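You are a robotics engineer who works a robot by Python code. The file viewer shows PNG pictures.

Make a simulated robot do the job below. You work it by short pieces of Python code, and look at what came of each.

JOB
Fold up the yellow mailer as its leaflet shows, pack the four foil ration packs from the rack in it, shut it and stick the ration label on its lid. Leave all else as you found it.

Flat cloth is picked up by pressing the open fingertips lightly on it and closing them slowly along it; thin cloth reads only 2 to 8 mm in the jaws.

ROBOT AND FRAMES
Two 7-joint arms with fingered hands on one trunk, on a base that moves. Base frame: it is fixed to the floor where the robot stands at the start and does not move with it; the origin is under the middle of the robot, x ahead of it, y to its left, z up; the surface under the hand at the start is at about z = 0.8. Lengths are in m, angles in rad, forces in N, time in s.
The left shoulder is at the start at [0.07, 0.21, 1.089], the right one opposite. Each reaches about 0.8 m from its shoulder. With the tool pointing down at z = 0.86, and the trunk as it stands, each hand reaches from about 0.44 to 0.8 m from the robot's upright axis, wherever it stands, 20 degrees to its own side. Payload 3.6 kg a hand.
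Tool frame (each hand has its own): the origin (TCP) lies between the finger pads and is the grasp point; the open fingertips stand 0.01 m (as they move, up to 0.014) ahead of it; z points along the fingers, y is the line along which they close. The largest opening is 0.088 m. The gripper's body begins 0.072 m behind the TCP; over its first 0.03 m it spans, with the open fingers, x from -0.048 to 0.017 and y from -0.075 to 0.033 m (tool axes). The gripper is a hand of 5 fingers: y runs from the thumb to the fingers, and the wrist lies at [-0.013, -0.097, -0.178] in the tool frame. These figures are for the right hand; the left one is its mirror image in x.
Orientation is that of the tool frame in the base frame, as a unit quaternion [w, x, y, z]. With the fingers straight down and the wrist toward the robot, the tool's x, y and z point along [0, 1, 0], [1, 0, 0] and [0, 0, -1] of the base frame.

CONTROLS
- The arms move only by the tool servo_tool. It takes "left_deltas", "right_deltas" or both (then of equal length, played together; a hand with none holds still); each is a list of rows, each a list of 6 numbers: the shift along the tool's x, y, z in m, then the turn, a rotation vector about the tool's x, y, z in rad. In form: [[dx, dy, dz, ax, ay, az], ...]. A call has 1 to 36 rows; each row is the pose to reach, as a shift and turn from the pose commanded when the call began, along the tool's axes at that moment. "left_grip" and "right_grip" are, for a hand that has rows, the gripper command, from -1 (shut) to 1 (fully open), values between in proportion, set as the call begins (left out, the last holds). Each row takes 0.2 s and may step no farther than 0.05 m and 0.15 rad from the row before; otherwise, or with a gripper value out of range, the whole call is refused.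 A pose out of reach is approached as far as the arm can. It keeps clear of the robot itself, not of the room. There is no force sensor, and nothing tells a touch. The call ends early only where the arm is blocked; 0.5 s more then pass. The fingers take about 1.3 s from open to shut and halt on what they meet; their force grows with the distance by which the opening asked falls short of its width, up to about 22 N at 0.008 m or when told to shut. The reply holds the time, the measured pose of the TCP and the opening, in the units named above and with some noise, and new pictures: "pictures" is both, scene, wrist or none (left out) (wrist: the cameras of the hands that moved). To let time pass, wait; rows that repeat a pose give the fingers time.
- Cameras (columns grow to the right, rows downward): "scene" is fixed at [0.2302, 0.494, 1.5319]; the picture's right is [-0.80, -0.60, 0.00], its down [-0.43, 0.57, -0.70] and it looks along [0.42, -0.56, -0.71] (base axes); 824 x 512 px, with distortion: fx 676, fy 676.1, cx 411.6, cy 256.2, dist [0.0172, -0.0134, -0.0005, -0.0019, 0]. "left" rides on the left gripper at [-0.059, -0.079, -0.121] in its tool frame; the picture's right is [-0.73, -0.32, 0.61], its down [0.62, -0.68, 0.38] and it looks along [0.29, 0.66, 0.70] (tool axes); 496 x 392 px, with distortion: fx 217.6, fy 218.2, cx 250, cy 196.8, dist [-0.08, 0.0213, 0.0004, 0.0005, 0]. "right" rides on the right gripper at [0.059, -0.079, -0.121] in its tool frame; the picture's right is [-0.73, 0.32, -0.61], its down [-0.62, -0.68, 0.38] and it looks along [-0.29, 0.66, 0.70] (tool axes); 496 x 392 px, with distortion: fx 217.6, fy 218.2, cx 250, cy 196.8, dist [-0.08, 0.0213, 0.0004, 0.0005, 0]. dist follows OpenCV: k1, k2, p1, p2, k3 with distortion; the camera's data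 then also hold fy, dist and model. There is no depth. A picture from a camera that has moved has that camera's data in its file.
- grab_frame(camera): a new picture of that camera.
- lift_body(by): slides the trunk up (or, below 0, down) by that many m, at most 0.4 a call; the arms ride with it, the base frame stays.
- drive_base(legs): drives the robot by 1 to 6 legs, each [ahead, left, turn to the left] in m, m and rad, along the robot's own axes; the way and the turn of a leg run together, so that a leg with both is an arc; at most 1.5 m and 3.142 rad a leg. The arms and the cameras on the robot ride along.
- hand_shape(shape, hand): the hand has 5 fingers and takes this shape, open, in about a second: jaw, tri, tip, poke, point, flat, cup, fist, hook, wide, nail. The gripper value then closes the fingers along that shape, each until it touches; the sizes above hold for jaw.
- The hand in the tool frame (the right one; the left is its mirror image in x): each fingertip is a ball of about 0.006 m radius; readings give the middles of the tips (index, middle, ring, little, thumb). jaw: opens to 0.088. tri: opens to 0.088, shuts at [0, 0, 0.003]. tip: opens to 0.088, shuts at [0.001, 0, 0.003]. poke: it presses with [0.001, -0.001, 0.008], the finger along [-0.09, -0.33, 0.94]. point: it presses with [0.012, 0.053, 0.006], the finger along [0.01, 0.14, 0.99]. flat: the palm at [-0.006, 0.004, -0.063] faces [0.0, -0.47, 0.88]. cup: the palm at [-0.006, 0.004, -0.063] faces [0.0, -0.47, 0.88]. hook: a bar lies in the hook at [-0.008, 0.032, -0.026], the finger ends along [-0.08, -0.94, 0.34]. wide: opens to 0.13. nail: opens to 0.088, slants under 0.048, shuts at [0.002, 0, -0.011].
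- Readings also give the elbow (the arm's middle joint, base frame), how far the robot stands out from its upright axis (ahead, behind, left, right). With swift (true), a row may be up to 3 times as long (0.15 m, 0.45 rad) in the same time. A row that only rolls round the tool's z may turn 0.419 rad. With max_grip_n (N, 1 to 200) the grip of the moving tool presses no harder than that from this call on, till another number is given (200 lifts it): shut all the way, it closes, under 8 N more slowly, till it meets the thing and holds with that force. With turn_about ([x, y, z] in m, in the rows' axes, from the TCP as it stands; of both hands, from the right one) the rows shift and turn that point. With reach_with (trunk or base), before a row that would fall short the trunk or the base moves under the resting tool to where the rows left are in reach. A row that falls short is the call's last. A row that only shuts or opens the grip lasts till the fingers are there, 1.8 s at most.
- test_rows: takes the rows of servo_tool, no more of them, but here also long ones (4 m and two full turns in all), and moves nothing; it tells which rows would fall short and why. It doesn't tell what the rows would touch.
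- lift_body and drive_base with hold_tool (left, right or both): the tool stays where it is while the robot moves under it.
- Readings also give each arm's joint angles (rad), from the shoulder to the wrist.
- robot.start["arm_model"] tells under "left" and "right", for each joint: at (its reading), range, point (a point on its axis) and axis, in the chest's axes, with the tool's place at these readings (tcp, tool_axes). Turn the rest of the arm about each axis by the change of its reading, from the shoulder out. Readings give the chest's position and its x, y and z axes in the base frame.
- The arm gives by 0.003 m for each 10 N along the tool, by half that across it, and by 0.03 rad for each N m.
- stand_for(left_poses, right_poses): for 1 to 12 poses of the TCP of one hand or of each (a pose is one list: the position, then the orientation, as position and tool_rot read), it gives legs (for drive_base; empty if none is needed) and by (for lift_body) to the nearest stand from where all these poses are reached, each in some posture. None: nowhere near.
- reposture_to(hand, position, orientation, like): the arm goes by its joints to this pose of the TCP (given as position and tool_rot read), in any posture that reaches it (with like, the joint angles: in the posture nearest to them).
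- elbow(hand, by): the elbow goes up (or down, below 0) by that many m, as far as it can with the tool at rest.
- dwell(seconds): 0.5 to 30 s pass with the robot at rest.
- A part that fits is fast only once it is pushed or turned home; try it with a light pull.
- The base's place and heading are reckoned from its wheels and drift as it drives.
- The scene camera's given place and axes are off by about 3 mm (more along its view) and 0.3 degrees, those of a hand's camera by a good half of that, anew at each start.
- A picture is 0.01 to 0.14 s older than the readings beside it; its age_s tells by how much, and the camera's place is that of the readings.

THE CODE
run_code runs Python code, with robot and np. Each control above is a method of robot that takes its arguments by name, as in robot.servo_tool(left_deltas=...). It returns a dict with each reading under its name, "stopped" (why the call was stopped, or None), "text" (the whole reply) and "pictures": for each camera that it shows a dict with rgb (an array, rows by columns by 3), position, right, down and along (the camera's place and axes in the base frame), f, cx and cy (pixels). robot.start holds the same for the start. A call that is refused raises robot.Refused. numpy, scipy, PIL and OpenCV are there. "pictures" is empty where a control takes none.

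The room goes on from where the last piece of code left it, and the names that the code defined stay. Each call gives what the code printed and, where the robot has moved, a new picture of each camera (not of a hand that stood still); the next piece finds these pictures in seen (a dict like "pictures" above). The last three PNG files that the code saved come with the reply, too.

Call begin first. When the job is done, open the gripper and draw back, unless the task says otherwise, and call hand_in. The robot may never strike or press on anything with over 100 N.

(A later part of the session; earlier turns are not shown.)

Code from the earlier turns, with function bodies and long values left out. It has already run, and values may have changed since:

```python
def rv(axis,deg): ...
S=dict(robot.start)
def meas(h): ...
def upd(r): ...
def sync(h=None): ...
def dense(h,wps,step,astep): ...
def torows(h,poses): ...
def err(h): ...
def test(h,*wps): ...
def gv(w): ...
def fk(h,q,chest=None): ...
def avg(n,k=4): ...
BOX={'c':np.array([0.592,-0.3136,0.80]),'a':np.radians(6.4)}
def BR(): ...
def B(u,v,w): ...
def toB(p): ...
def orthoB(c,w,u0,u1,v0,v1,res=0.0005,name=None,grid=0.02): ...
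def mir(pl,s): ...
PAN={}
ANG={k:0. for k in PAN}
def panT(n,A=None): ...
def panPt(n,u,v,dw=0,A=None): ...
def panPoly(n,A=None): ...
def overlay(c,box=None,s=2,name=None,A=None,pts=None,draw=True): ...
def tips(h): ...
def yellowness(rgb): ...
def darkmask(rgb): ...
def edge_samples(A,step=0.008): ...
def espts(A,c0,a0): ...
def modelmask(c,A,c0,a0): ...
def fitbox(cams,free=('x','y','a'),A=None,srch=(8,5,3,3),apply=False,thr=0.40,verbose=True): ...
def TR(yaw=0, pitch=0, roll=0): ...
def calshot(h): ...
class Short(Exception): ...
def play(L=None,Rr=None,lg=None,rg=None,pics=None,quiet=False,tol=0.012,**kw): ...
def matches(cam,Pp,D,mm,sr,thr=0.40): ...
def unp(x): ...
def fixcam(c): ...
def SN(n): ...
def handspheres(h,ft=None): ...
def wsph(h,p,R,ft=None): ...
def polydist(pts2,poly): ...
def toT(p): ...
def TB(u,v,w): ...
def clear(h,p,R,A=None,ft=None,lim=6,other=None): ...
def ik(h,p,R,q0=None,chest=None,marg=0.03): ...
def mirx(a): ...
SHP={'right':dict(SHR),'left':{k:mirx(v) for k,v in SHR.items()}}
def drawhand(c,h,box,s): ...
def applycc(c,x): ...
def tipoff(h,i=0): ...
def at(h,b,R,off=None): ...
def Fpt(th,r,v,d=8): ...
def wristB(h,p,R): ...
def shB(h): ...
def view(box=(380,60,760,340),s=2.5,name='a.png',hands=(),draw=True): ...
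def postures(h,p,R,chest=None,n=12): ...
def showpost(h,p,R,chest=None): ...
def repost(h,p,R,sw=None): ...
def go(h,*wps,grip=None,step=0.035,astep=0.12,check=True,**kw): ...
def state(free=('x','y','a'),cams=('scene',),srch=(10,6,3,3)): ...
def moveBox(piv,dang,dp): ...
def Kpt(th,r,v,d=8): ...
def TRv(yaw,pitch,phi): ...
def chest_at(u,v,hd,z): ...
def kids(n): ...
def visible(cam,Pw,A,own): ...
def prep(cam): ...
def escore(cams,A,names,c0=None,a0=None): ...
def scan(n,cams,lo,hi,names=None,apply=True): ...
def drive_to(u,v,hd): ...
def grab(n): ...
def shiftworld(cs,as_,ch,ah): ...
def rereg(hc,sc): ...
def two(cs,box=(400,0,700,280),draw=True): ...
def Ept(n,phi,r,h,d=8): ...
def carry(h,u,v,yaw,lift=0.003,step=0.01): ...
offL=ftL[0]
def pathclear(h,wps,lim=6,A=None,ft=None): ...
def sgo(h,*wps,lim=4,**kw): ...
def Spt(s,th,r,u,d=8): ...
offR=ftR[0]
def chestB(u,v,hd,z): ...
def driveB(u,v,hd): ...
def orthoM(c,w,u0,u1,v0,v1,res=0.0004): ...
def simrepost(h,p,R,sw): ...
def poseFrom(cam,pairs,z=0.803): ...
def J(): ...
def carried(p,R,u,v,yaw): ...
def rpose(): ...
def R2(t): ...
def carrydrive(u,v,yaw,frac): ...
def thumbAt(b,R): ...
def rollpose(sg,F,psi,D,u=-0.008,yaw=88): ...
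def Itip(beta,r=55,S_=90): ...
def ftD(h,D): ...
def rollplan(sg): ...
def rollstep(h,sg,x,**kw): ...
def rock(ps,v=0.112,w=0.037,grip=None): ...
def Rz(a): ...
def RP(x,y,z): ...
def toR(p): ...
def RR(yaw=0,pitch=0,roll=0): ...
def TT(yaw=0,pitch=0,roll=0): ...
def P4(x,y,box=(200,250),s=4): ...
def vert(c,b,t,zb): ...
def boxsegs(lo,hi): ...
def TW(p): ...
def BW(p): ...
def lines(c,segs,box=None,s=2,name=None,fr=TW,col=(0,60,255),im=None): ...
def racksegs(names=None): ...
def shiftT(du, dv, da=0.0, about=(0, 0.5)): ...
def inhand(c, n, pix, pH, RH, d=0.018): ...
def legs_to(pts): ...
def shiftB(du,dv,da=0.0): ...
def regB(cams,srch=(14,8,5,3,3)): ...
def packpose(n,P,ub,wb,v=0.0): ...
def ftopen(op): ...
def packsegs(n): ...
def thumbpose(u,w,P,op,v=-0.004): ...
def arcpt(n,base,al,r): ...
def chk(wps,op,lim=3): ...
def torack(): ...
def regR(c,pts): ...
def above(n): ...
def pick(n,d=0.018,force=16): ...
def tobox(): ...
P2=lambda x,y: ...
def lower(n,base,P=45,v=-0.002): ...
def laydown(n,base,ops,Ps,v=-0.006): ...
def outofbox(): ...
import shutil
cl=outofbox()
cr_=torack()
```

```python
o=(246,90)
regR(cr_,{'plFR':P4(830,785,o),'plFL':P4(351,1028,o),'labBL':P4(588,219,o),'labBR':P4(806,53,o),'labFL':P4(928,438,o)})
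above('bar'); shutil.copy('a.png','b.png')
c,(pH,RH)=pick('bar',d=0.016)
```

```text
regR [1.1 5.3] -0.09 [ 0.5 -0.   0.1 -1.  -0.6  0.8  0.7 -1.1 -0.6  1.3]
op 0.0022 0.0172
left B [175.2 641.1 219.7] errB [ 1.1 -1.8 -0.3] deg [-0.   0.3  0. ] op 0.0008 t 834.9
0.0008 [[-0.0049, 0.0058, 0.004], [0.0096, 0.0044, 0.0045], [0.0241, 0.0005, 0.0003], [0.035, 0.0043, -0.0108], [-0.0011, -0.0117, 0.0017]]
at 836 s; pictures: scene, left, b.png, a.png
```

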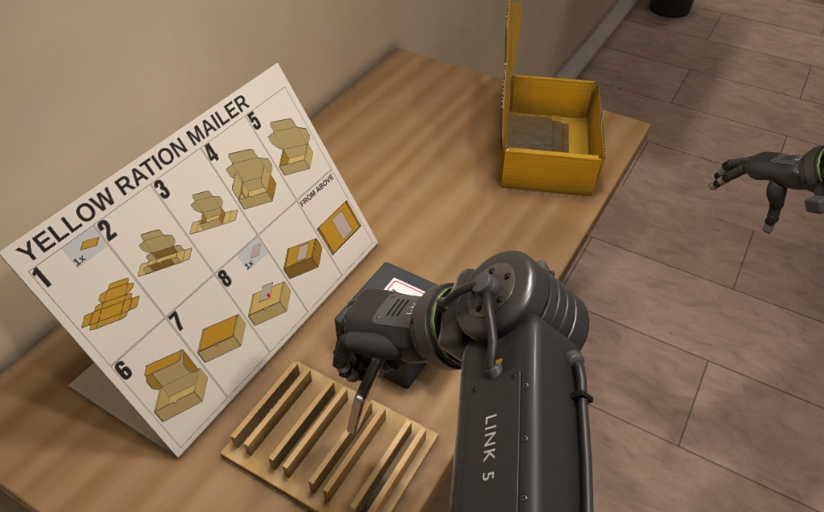

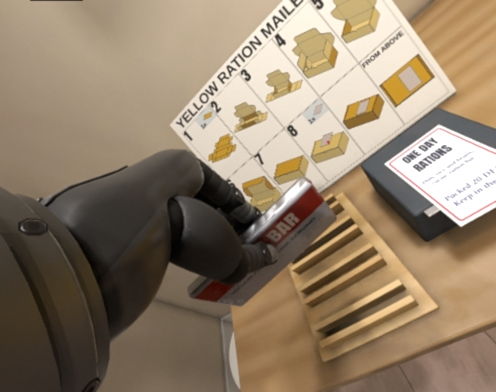

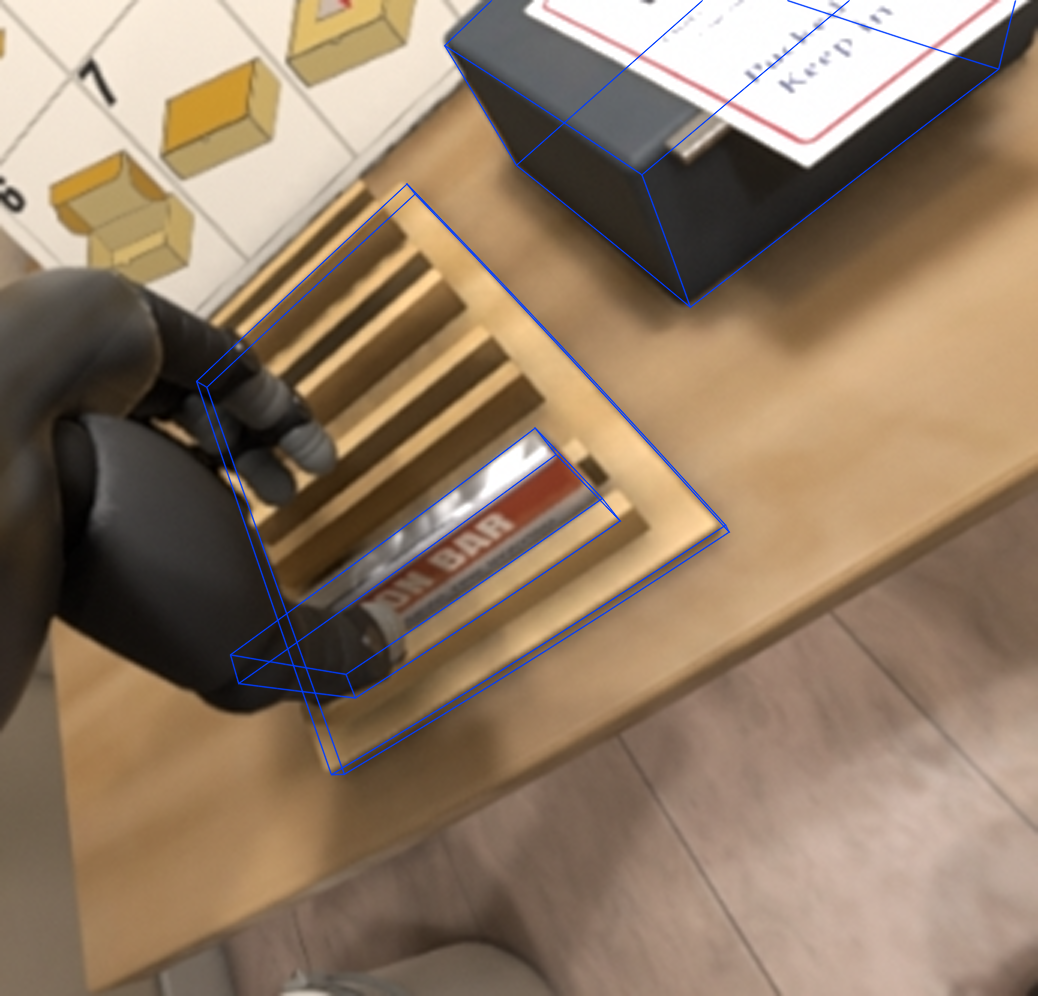

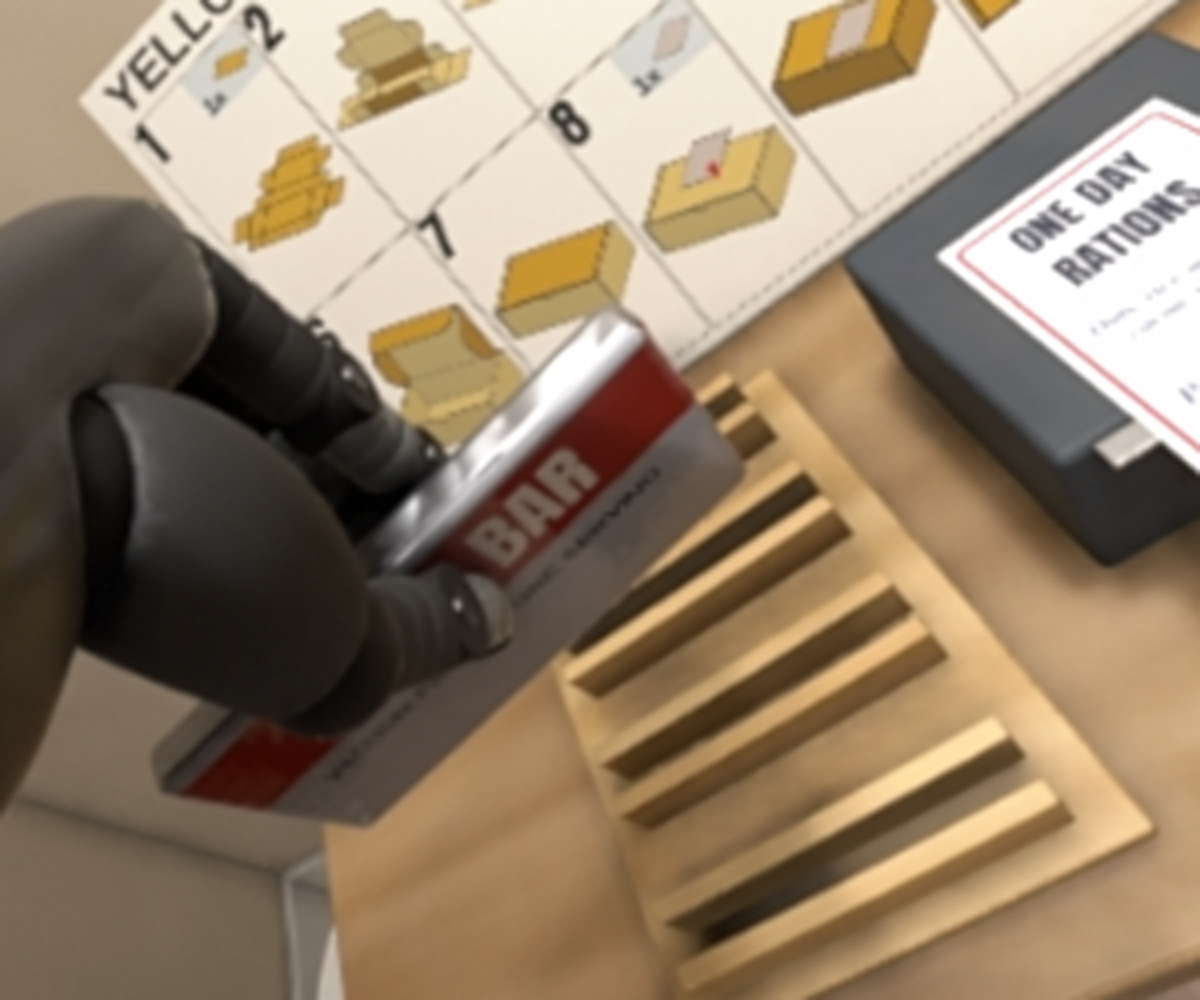

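```python
o=(150,100)
inhand(c,'bar',[P4(648,337,o),P4(162,790,o),P4(366,826,o),P4(746,467,o)],pH,RH,d=0.016)
cl=tobox()
```

```text
bar pos [ -0.9  -6.3 -17.7] rot [ -0.7   5.2 -10.3] res [-0.2 -1.4  0.1  1.   0.4 -1.5 -0.3  2.1 -0.6 -0.5 -0.3 -0.   0.2 -0.4]
None [0.1636, -0.8163, 0.481] T [-0.479 -0.449  0.444] B [-0.581 -0.121  0.444]
fit {'x': 1.5, 'y': -4.2, 'a': 0.3} n [115] med 0.84
shift [-0.6 -4.4  0. ] 0.35
fit {'x': -0.0, 'y': -0.0, 'a': 0.0} n [115] med 0.84
shift [-0. -0.  0.] 0.0
at 846 s; pictures: scene, right, left, a.png
```

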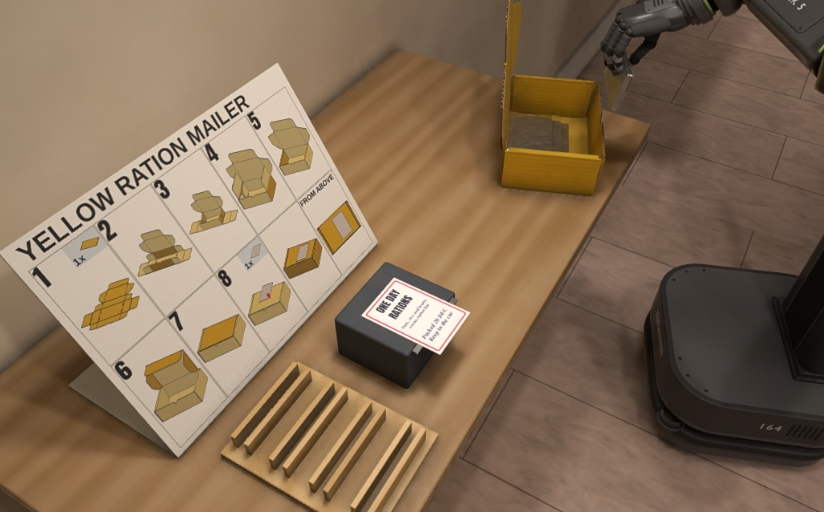

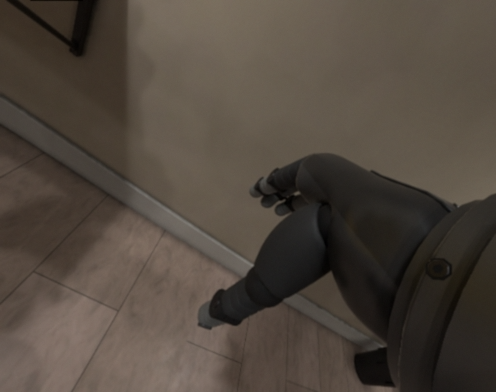

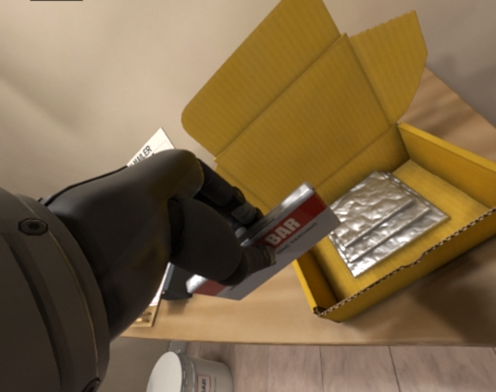

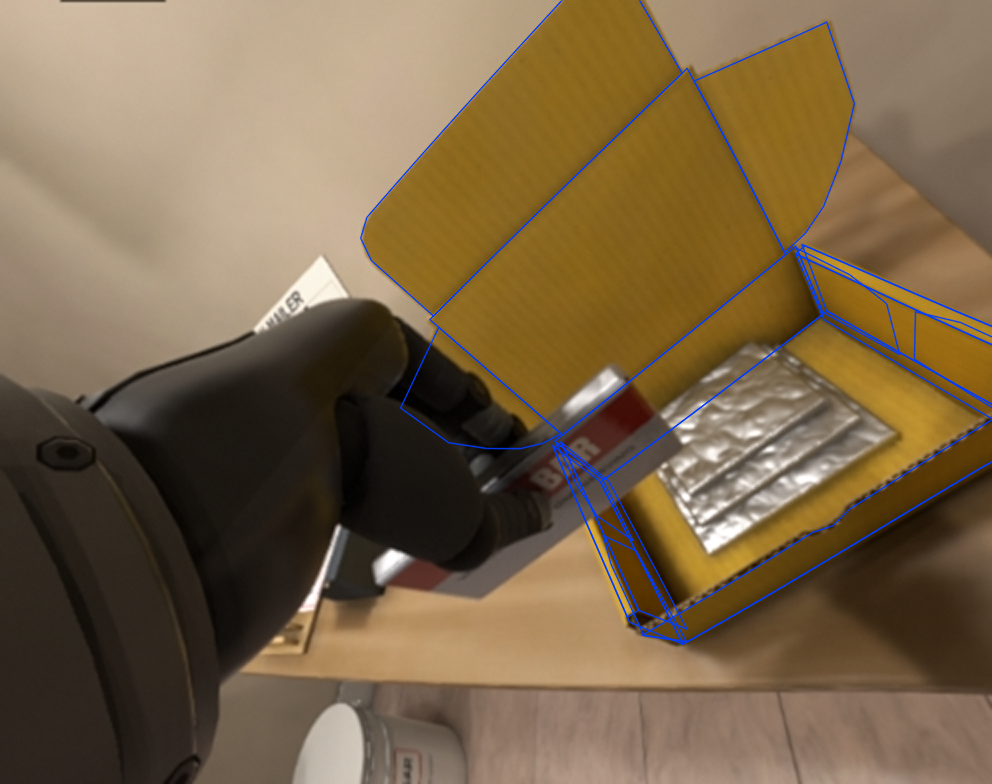

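```python
inhand(cl,'bar',[P2(630,380),P2(380,584),P2(478,598),P2(682,445)],*meas('left'),d=0.016)
lower('bar',0.0285)
```

```text
bar pos [ -0.   -6.2 -17.2] rot [-0.9  4.  -4.1] res [ 0.3 -0.3 -0.7  0.1  1.3 -0.4 -0.8  0.7 -0.5 -0.5 -0.2 -0.   0.1 -0.1]
left B [34.6 -5.6 68.7] errB [ 0.4 -2.   0.3] deg [ 0.1 -0.3 -0.1] op 0.0012 t 853.1
qL [0.658, 0.545, -1.3, 1.504, -0.798, -0.862, 1.812] qR [1.309, 1.902, -2.503, 2.353, -0.56, -0.895, 2.096]
at 854 s; pictures: scene, left, a.png
```

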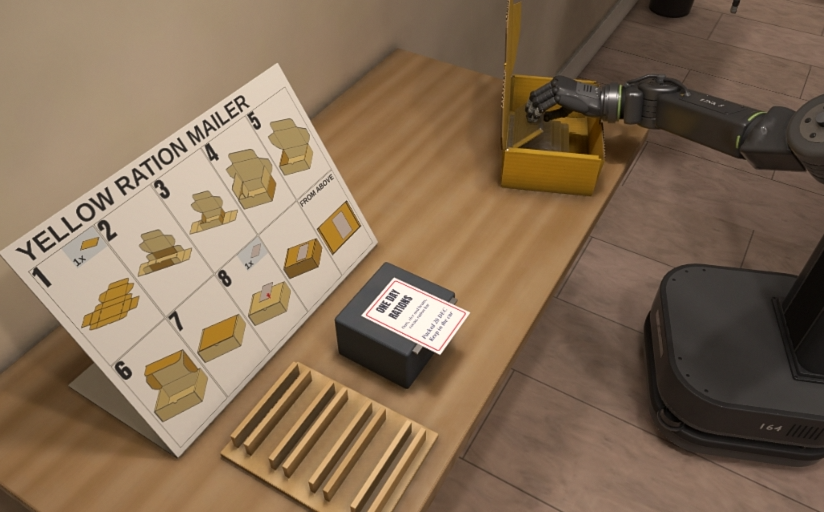

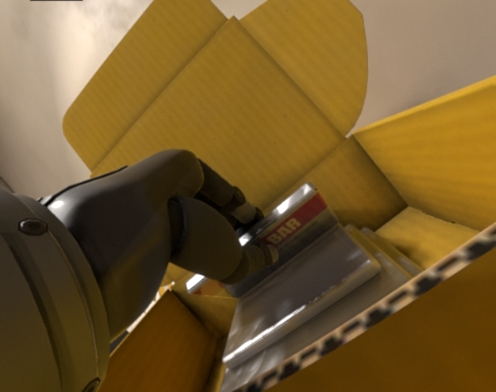

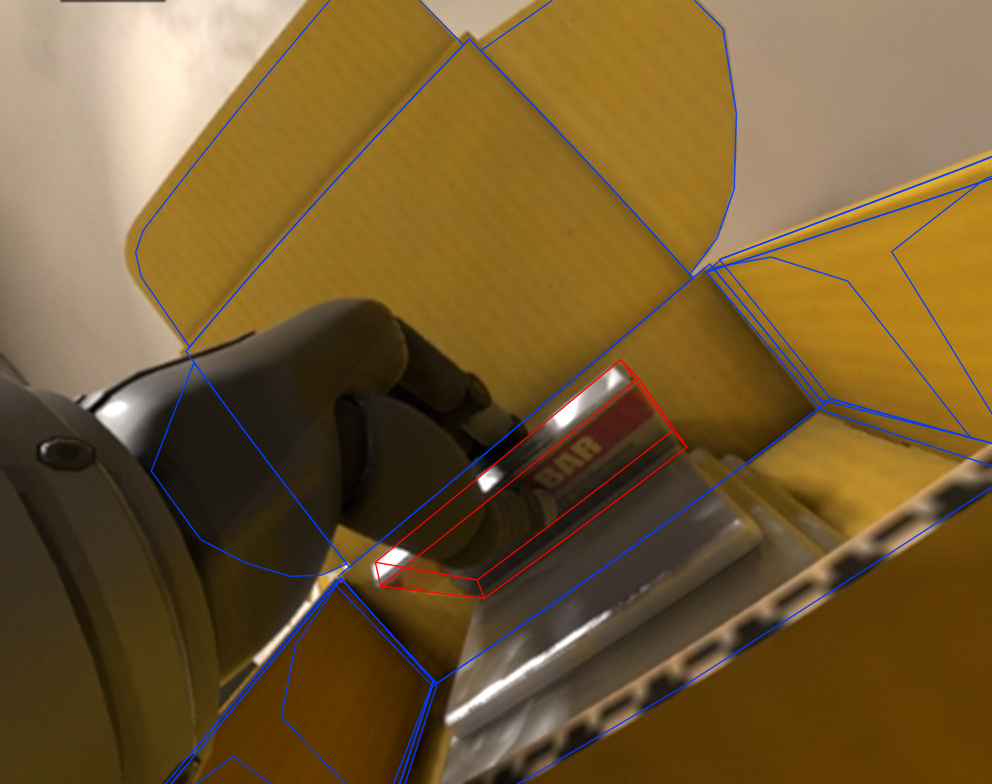

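```python
laydown('bar',0.0285,(0.026,0.03),(44,40,37,33))
cl=outofbox()
```

```text
left B [ 8.8 -8.  51.8] errB [-0.1 -2.6 -0.4] deg [ 0.  -0.  -0.2] op 0.0312 t 862.7
fit {'x': -0.4, 'y': 0.1, 'a': -0.2} n [137] med 0.55
at 868 s; pictures: scene, left, b.png
```

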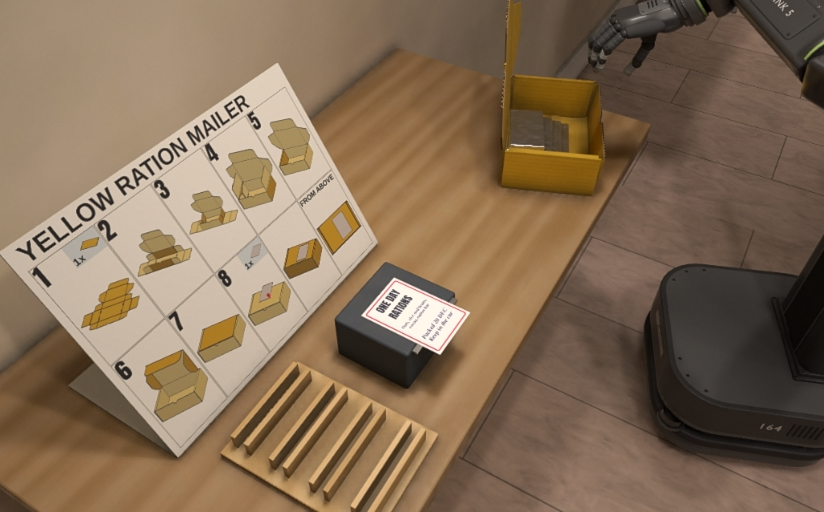

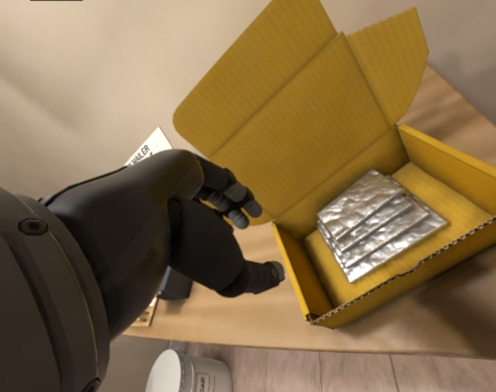

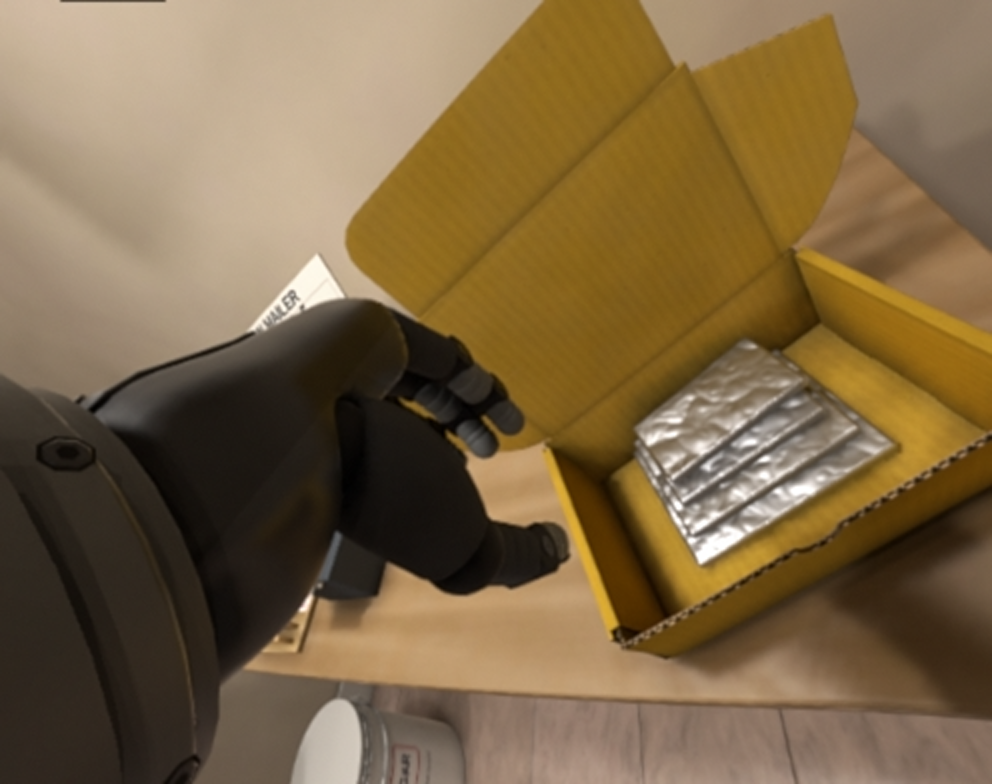

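```python
for n in('K','lid','T','DL','DR','F','SL','PL','IL'): print(n,PAN[n])
print(SHP['left']['point'],SHP['right']['point'],offL,offR)
AA,_,_=fitbox([cl,avg('scene',2)],free=('K','lid','T','DR','F'))
```

```text
K ('base', (74.5, 0), (1, 0), [(74.5, -113), (150, -113), (150, 113), (74.5, 113)])
lid ('K', (150, 0), (1, 0), [(150, -104.5), (294, -104.5), (294, 104.5), (150, 104.5)])
T ('lid', (294, 0), (1, 0), [(294, -101), (346, -101), (359, -95), (364, -83), (364, 83), (359, 95), (346, 101), (294, 101)])
DL ('lid', (0, 104.5), (0, 1), [(152, 104.5), (156, 121), (166, 137), (187, 155), (214, 171), (263, 171), (286, 104.5)])
DR ('lid', (0, -104.5), (0, -1), [(152, -104.5), (156, -121), (166, -137), (187, -155), (214, -171), (263, -171), (286, -104.5)])
F ('base', (-74, 0), (-1, 0), [(-74, -113), (-148, -113), (-148, -10), (-138, 0), (-148, 10), (-148, 113), (-74, 113)])
SL ('base', (0, 116.5), (0, 1), [(-74, 116.5), (-74, 191), (75, 191), (75, 116.5)])
PL ('SL', (0, 191), (0, 1), [(-71, 191), (-71, 199), (72, 199), (72, 191)])
IL ('PL', (0, 199), (0, 1), [(-71, 199), (-68, 271), (68, 271), (72, 199)])
[[-0.0116  0.0561 -0.0019]
 [ 0.0073 -0.0063 -0.0456]
 [ 0.021  -0.0079 -0.0468]
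 [ 0.0319 -0.0105 -0.0501]
 [-0.0149  0.0283 -0.0223]] [[ 0.0116  0.0561 -0.0019]
 [-0.0073 -0.0063 -0.0456]
 [-0.021  -0.0079 -0.0468]
 [-0.0319 -0.0105 -0.0501]
 [ 0.0149  0.0283 -0.0223]] [-0.0116  0.0561 -0.0019] [ 0.0116  0.0561 -0.0019]
fit {'K': 87.7, 'lid': -1.3, 'T': 0.3, 'DR': 6.2, 'F': 84.4} n [136, 153] med 0.57
at 870 s; pictures: none, as the robot has not moved
```

```python
ANG.update(K=87.7,lid=-1.3,T=0.0,DR=6.0,F=84.4)
print(SHP['left']['poke'])
def Dpt(side,th,r=52,h=80,off=8.0,A=None):
    n='DL' if side>0 else 'DR'; AA=dict(A or ANG); AA[n]=th
    return panPt(n,150+h,side*(104.5+r),-off,AA)*1e3,AA
for shp in('point','poke'):
  ft=SHP['left'][shp]
  for roll in(-30,-50,-70):
    for pit in(-10,0,10):
        o={}
        for th in range(0,135,10):
            b,AA=Dpt(1,th); p,R=at('left',b,TR(0,pit+th*0.1,roll),ft[0])
            for k,v in clear('left',p,R,A=AA,ft=ft,lim=8).items():
                if k not in('DL/tip0',): 
                    if v<o.get(k,(99,))[0]: o[k]=(v,th)
        print(shp,roll,pit,o)
```

```text
[[-0.0011  0.0035  0.0037]
 [ 0.0073 -0.0029 -0.037 ]
 [ 0.0221 -0.0057 -0.044 ]
 [ 0.0315 -0.0071 -0.0467]
 [-0.0098  0.0011 -0.0329]]
point -30 -10 {'DL/f0': (-2, 0), 'DL/tip4': (3, 40)}
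point -30 0 {'DL/f0': (-6, 0), 'DL/tip4': (6, 40)}
point -30 10 {'DL/f0': (-8, 0)}
point -50 -10 {'DL/f0': (-2, 0), 'DL/tip4': (5, 30)}
point -50 0 {'DL/f0': (-3, 0), 'DL/tip4': (8, 30)}
point -50 10 {'DL/f0': (-5, 0)}
point -70 -10 {'DL/f0': (-2, 0), 'DL/tip4': (8, 20)}
point -70 0 {'DL/f0': (-3, 0)}
point -70 10 {'DL/f0': (-4, 0)}
poke -30 -10 {'DL/f0': (-4, 130), 'DL/f1': (1, 130), 'DL/th': (-5, 0), 'DL/tip4': (1, 0)}
poke -30 0 {'DL/f0': (-1, 130), 'DL/f1': (1, 0), 'DL/th': (-6, 20), 'DL/tip4': (-5, 0)}
poke -30 10 {'DL/f0': (0, 130), 'DL/f1': (-2, 0), 'DL/th': (-2, 20), 'DL/tip4': (-7, 10)}
poke -50 -10 {'DL/f0': (0, 130), 'DL/f1': (4, 0), 'DL/th': (0, 0), 'DL/tip4': (3, 0)}
poke -50 0 {'DL/f0': (1, 120), 'DL/f1': (3, 0), 'DL/th': (1, 0), 'DL/tip4': (0, 0)}
poke -50 10 {'DL/f0': (1, 130), 'DL/f1': (2, 0), 'DL/th': (4, 0), 'DL/tip4': (0, 0)}
poke -70 -10 {'DL/f0': (1, 130), 'DL/f1': (4, 0), 'DL/f2': (8, 0)}
poke -70 0 {'DL/f0': (1, 130), 'DL/f1': (4, 0)}
poke -70 10 {'DL/f0': (2, 130), 'DL/f1': (4, 0)}
at 870 s; pictures: none, as the robot has not moved
```

```python
pkL=SHP['left']['poke'][0]; pkR=SHP['right']['poke'][0]
def best(h,p,R,ch=None):
    P=postures(h,p,R,ch); return [(a,round(b,2)) for a,b,c,d,e in P if e<0.02 and b>0.05]
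def Tpt(th,r=52,v=0,off=0.0,A=None):
    AA=dict(A or ANG); AA['T']=th
    return panPt('T',294+r,v,-off,AA)*1e3,AA
for st in[(-0.52,0,0,1.245),(-0.58,0,0,1.245),(-0.55,0,0,1.15)]:
    ch=chestB(*st); print(st)
    for th in(0,70,130):
        b,AA=Dpt(1,th); print(' DL',th,best('left',*at('left',b,TR(0,th*0.1,-65),pkL),ch))
    print(' hold',best('right',*at('right',(10,-112,83),TR(0,20,30),pkR),ch))
    for th,pit in((0,25),(50,55),(100,85)):
        b,AA=Tpt(th,v=-20); print(' T',th,best('right',B(*(b/1e3)),TR(0,pit,0),ch))
```

```text
(-0.52, 0, 0, 1.245)
 DL 0 [(20, 0.37), (40, 0.59), (60, 0.8), (80, 0.42)]
 DL 70 [(20, 0.46), (40, 0.71), (80, 0.15), (100, 0.9), (120, 0.34)]
 DL 130 [(20, 0.63), (40, 0.88), (80, 0.88), (100, 0.81), (120, 0.32)]
 hold [(20, 0.66), (40, 0.66), (60, 0.67), (80, 0.66), (100, 0.66), (120, 0.25)]
 T 0 [(100, 0.12), (120, 0.26), (140, 0.17)]
 T 50 [(20, 0.46), (40, 0.25), (60, 0.05)]
 T 100 [(20, 0.51), (40, 0.28)]
(-0.58, 0, 0, 1.245)
 DL 0 [(20, 0.41), (40, 0.57), (60, 0.71), (80, 0.25)]
 DL 70 [(20, 0.49), (40, 0.7), (80, 0.28), (100, 0.88), (120, 0.4)]
 DL 130 [(20, 0.64), (40, 0.85), (80, 0.76), (100, 0.82), (120, 0.38)]
 hold [(20, 0.65), (40, 0.86), (60, 0.9), (80, 0.9), (100, 0.66), (120, 0.18)]
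 T 0 [(20, 0.14), (40, 0.12), (60, 0.13), (80, 0.2), (100, 0.29), (120, 0.43), (140, 0.16)]
 T 50 [(20, 0.47), (40, 0.39), (60, 0.21), (80, 0.07)]
 T 100 [(20, 0.45), (40, 0.36), (60, 0.14)]
(-0.55, 0, 0, 1.15)
 DL 0 [(20, 0.28), (40, 0.5), (60, 0.72), (80, 0.6)]
 DL 70 [(20, 0.35), (40, 0.61), (60, 0.84), (80, 0.81)]
 DL 130 [(20, 0.51), (40, 0.77), (60, 0.8), (80, 0.8), (100, 0.76), (120, 0.27)]
 hold [(20, 0.42), (40, 0.56), (60, 0.56), (80, 0.56), (100, 0.56), (120, 0.21)]
 T 0 [(100, 0.16), (120, 0.34), (140, 0.24)]
 T 50 [(20, 0.34), (40, 0.17)]
 T 100 [(20, 0.51), (40, 0.41), (60, 0.14)]
at 870 s; pictures: none, as the robot has not moved
```

```python
legs_to([(B(-0.58,0.0,0),BOX['a'])])
upd(robot.hand_shape(shape='poke',hand='right')); upd(robot.hand_shape(shape='poke',hand='left')); sync()
print(S['left_fingertips'],S['right_fingertips'])
print(toB(meas('right')[0]))
sgo('right',(B(-0.22,-0.36,0.13),TR(-10,20,15)),(B(-0.10,-0.20,0.17),TR(0,20,30))); J()
sgo('left',(B(-0.06,0.20,0.20),TR(0,15,-25))); J()
upd(robot.dwell(seconds=0.5)); cl=avg('left',2); cr=avg('right',2); regB([cl,cr]); two([cl,cr]) if False else None
overlay(cl,s=2,name='a.png'); overlay(cr,s=2,name='b.png');
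```

```text
None [0.1095, -0.7309, 0.479] T [-0.524 -0.333  0.443] B [-0.58   0.001  0.443]
[[-0.0006, 0.0054, 0.0047], [0.0073, -0.0028, -0.035], [0.0211, -0.0056, -0.0434], [0.0327, -0.0078, -0.0471], [-0.0079, 0.0014, -0.0332]] [[0.0018, -0.0003, 0.0019], [-0.0073, -0.0027, -0.0389], [-0.0212, -0.006, -0.0464], [-0.0306, -0.0075, -0.0512], [0.006, -0.0033, -0.034]]
[-0.3461 -0.4191  0.0599]
right B [-100.8 -201.4  169.5] errB [-0.8 -1.4 -0.5] deg [-0.2  0.2 -0.1] op 0.0 t 880.7
qL [0.962, 0.944, -1.15, 2.224, 0.442, -1.386, 1.222] qR [1.321, 1.302, -1.908, 2.173, -0.225, -0.454, 2.157]
left B [-60.3 200.7 199.7] errB [-0.3  0.7 -0.3] deg [ 0.1  0.2 -0.1] op 0.0001 t 882.2
qL [0.754, 1.21, -1.045, 2.119, 0.576, -0.648, 1.29] qR [1.319, 1.302, -1.908, 2.171, -0.229, -0.454, 2.161]
fit {'x': -0.3, 'y': 1.1, 'a': -0.6} n [135, 117] med 0.47
shift [0.3 1.1 0. ] -0.59
at 883 s; pictures: scene, right, left, a.png, b.png
```

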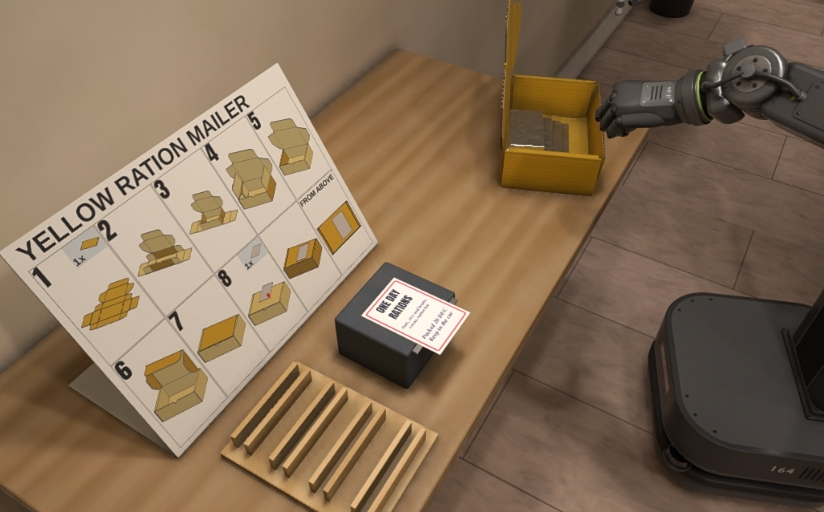

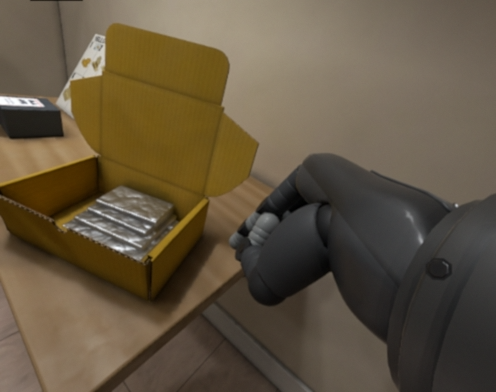

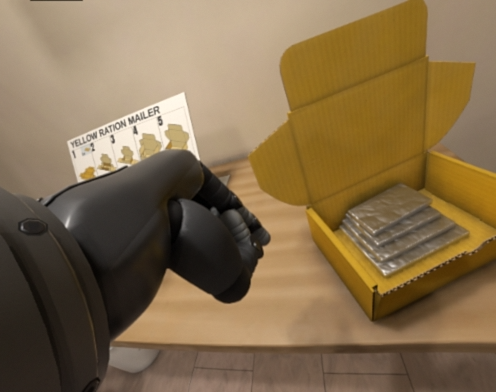

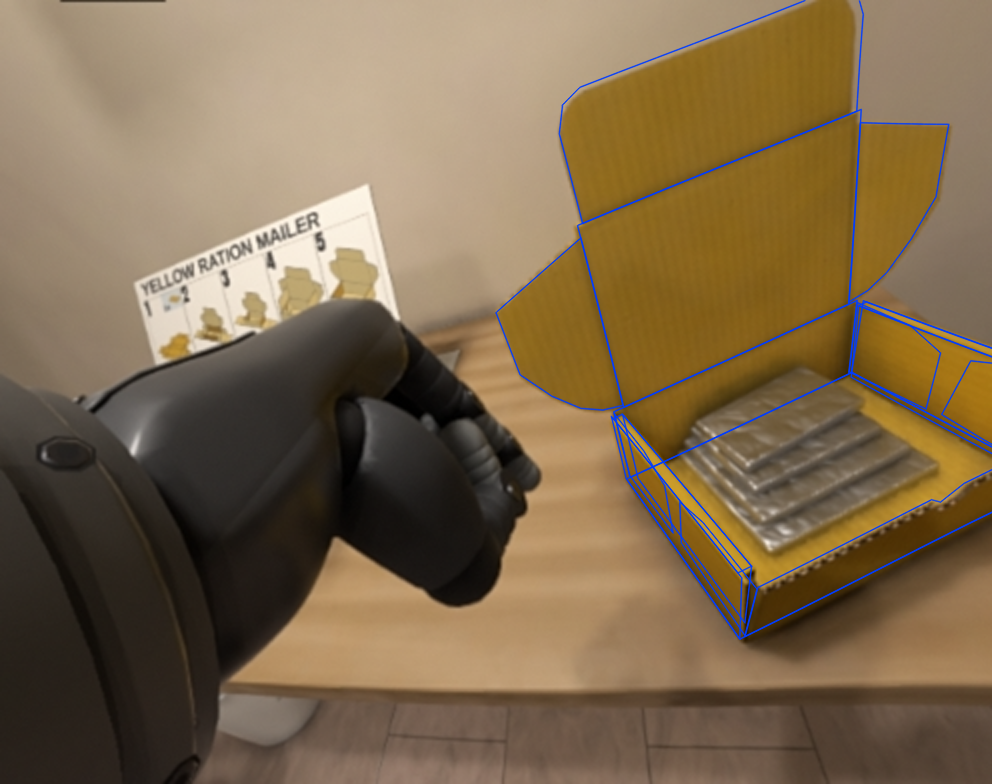

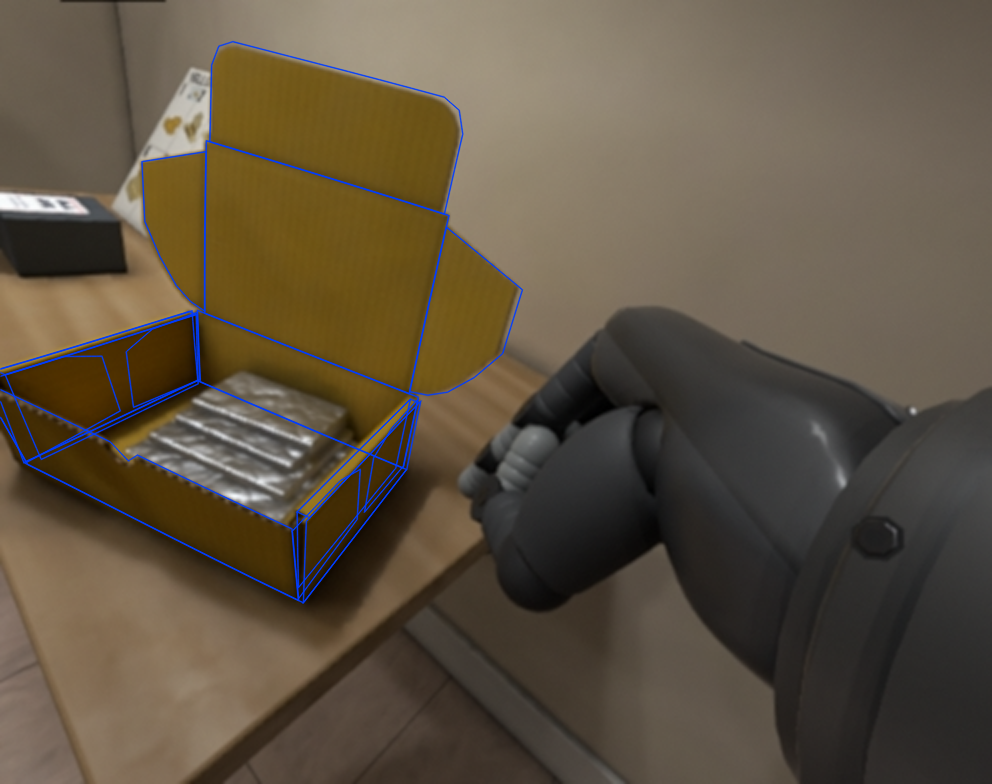

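```python
Rh=TR(0,15,55)
sgo('right',at('right',(0,-165,110),Rh),at('right',(25,-140,62),Rh),lim=3); go('right',at('right',(25,-126,60),Rh),step=0.007); J()
R0=TR(0,0,-65)
b0,_=Dpt(1,0); print(b0)
sgo('left',at('left',(40,215,165),TR(0,5,-55)),at('left',(112,205,157),R0),at('left',(108,160,b0[2]),R0),at('left',b0+[5,0,0],R0),lim=2); J()
upd(robot.dwell(seconds=0.5)); cl=grab('left'); cr=grab('right')
overlay(cl,s=2,name='a.png'); overlay(cr,s=2,name='b.png');
```

```text
right B [  25.8 -142.8   60.9] errB [ 0.4 -0.3 -0.8] deg [-0.3  0.1 -0.2] op 0.0 t 884.4
right B [  25.8 -128.3   58.9] errB [ 0.4  0.3 -0.8] deg [-0.5  0.  -0.2] op 0.0 t 885.9
qL [0.756, 1.21, -1.044, 2.121, 0.576, -0.651, 1.29] qR [0.588, 0.611, -0.937, 1.178, -0.668, 0.311, 2.416]
[ 90.5374 156.5    156.279 ]
left B [ 94.6 157.6 155.1] errB [-0.7 -1.8 -0.7] deg [-0. -0. -0.] op 0.0001 t 889.4
qL [0.913, 0.574, -0.958, 0.874, 2.285, -0.688, -0.157] qR [0.59, 0.618, -0.941, 1.189, -0.668, 0.305, 2.421]
at 890 s; pictures: scene, right, left, a.png, b.png
```

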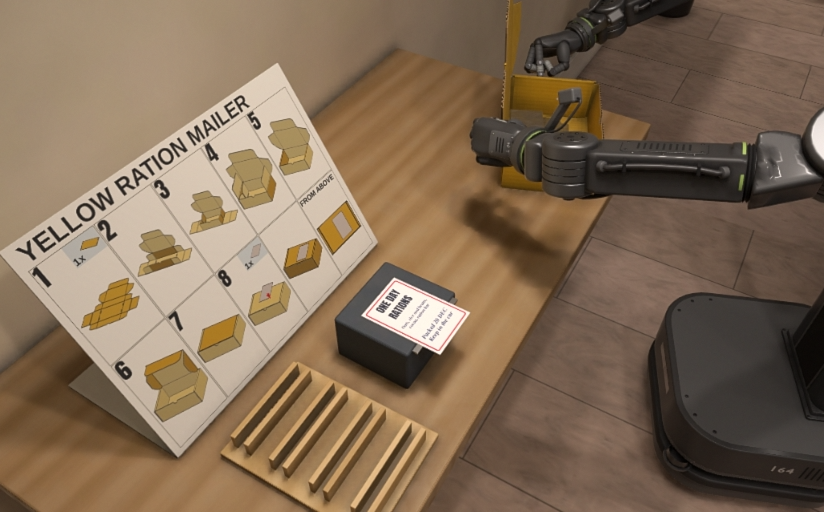

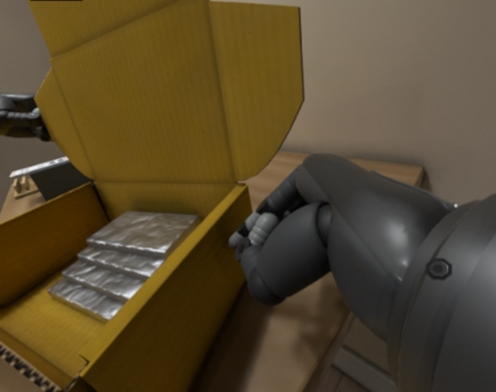

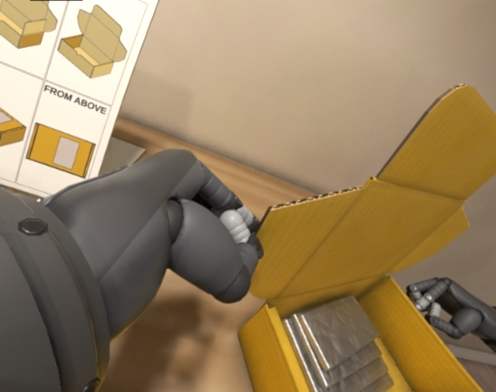

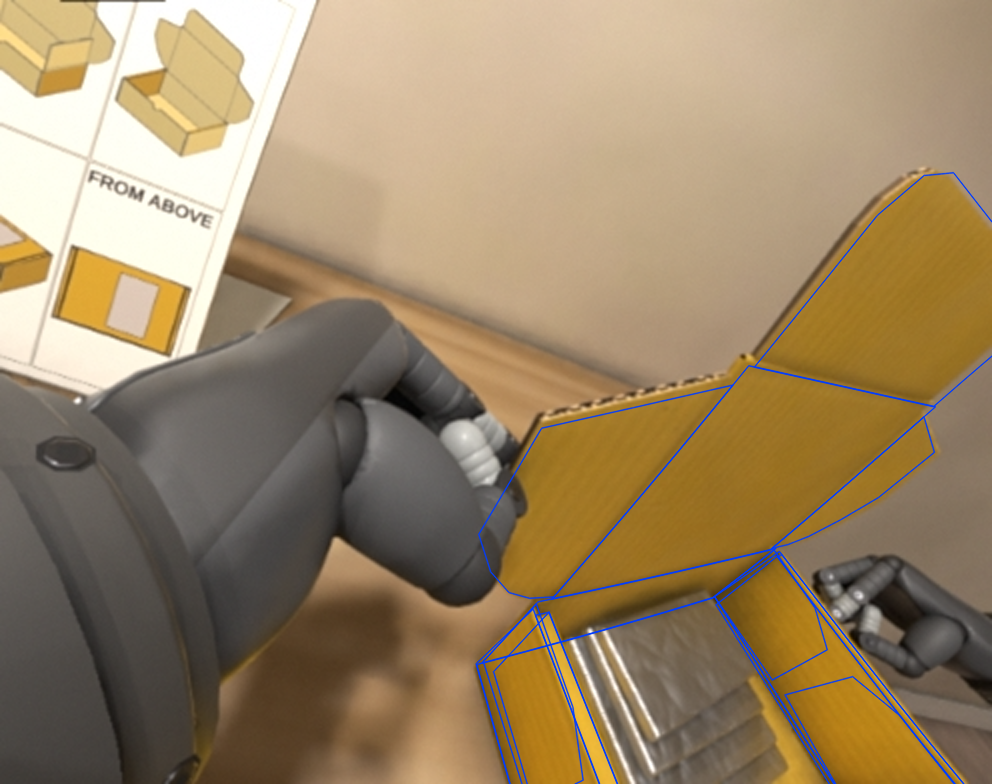

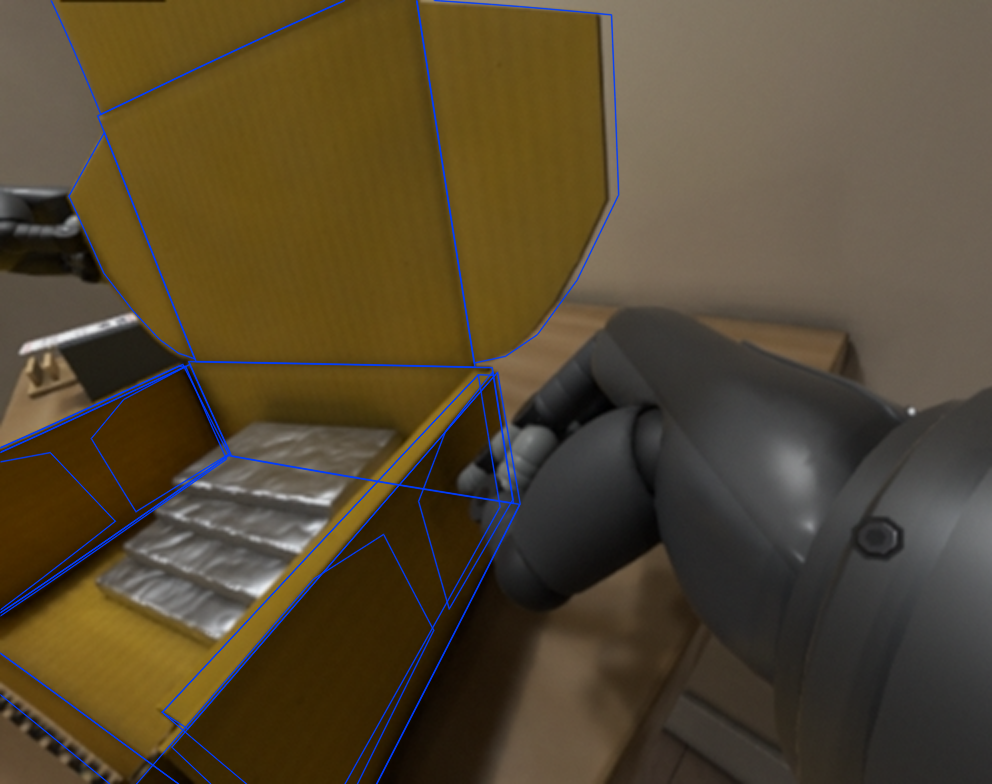

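```python
def darc(h,ths,r=52,**kw):
    s=1 if h=='left' else -1; w=[]
    for th in ths:
        b,_=Dpt(s,th,r); w.append(at(h,b,TR(0,th*0.1,-65*s)))
    go(h,*w,step=0.006,astep=0.05,**kw)
def look(free=(),name=True,scene=False):
    upd(robot.dwell(seconds=0.5)); cs=[grab('left'),grab('right')]+([grab('scene')] if scene else [])
    if free: fitbox(cs,free=free,apply=True,srch=(12,8,5,3))
    if name: overlay(cs[0],s=2,name='a.png'); overlay(cs[1],s=2,name='b.png')
    return cs
A0=dict(ANG)
darc('left',range(0,56,6)); J()
ANG['DL']=45; ANG['lid']=5
cs=look(('lid','DL'))
```

```text
left B [ 45.4 149.5 159.4] errB [0.3 5.1 0.7] deg [0.2 0.1 0.3] op 0.0001 t 892.4
qL [0.74, 0.735, -0.918, 1.26, 2.257, -0.487, -0.134] qR [0.59, 0.621, -0.939, 1.187, -0.667, 0.307, 2.421]
fit {'lid': 11.7, 'DL': 45.0} n [65, 15] med 1.44
at 893 s; pictures: scene, left, a.png, b.png
```

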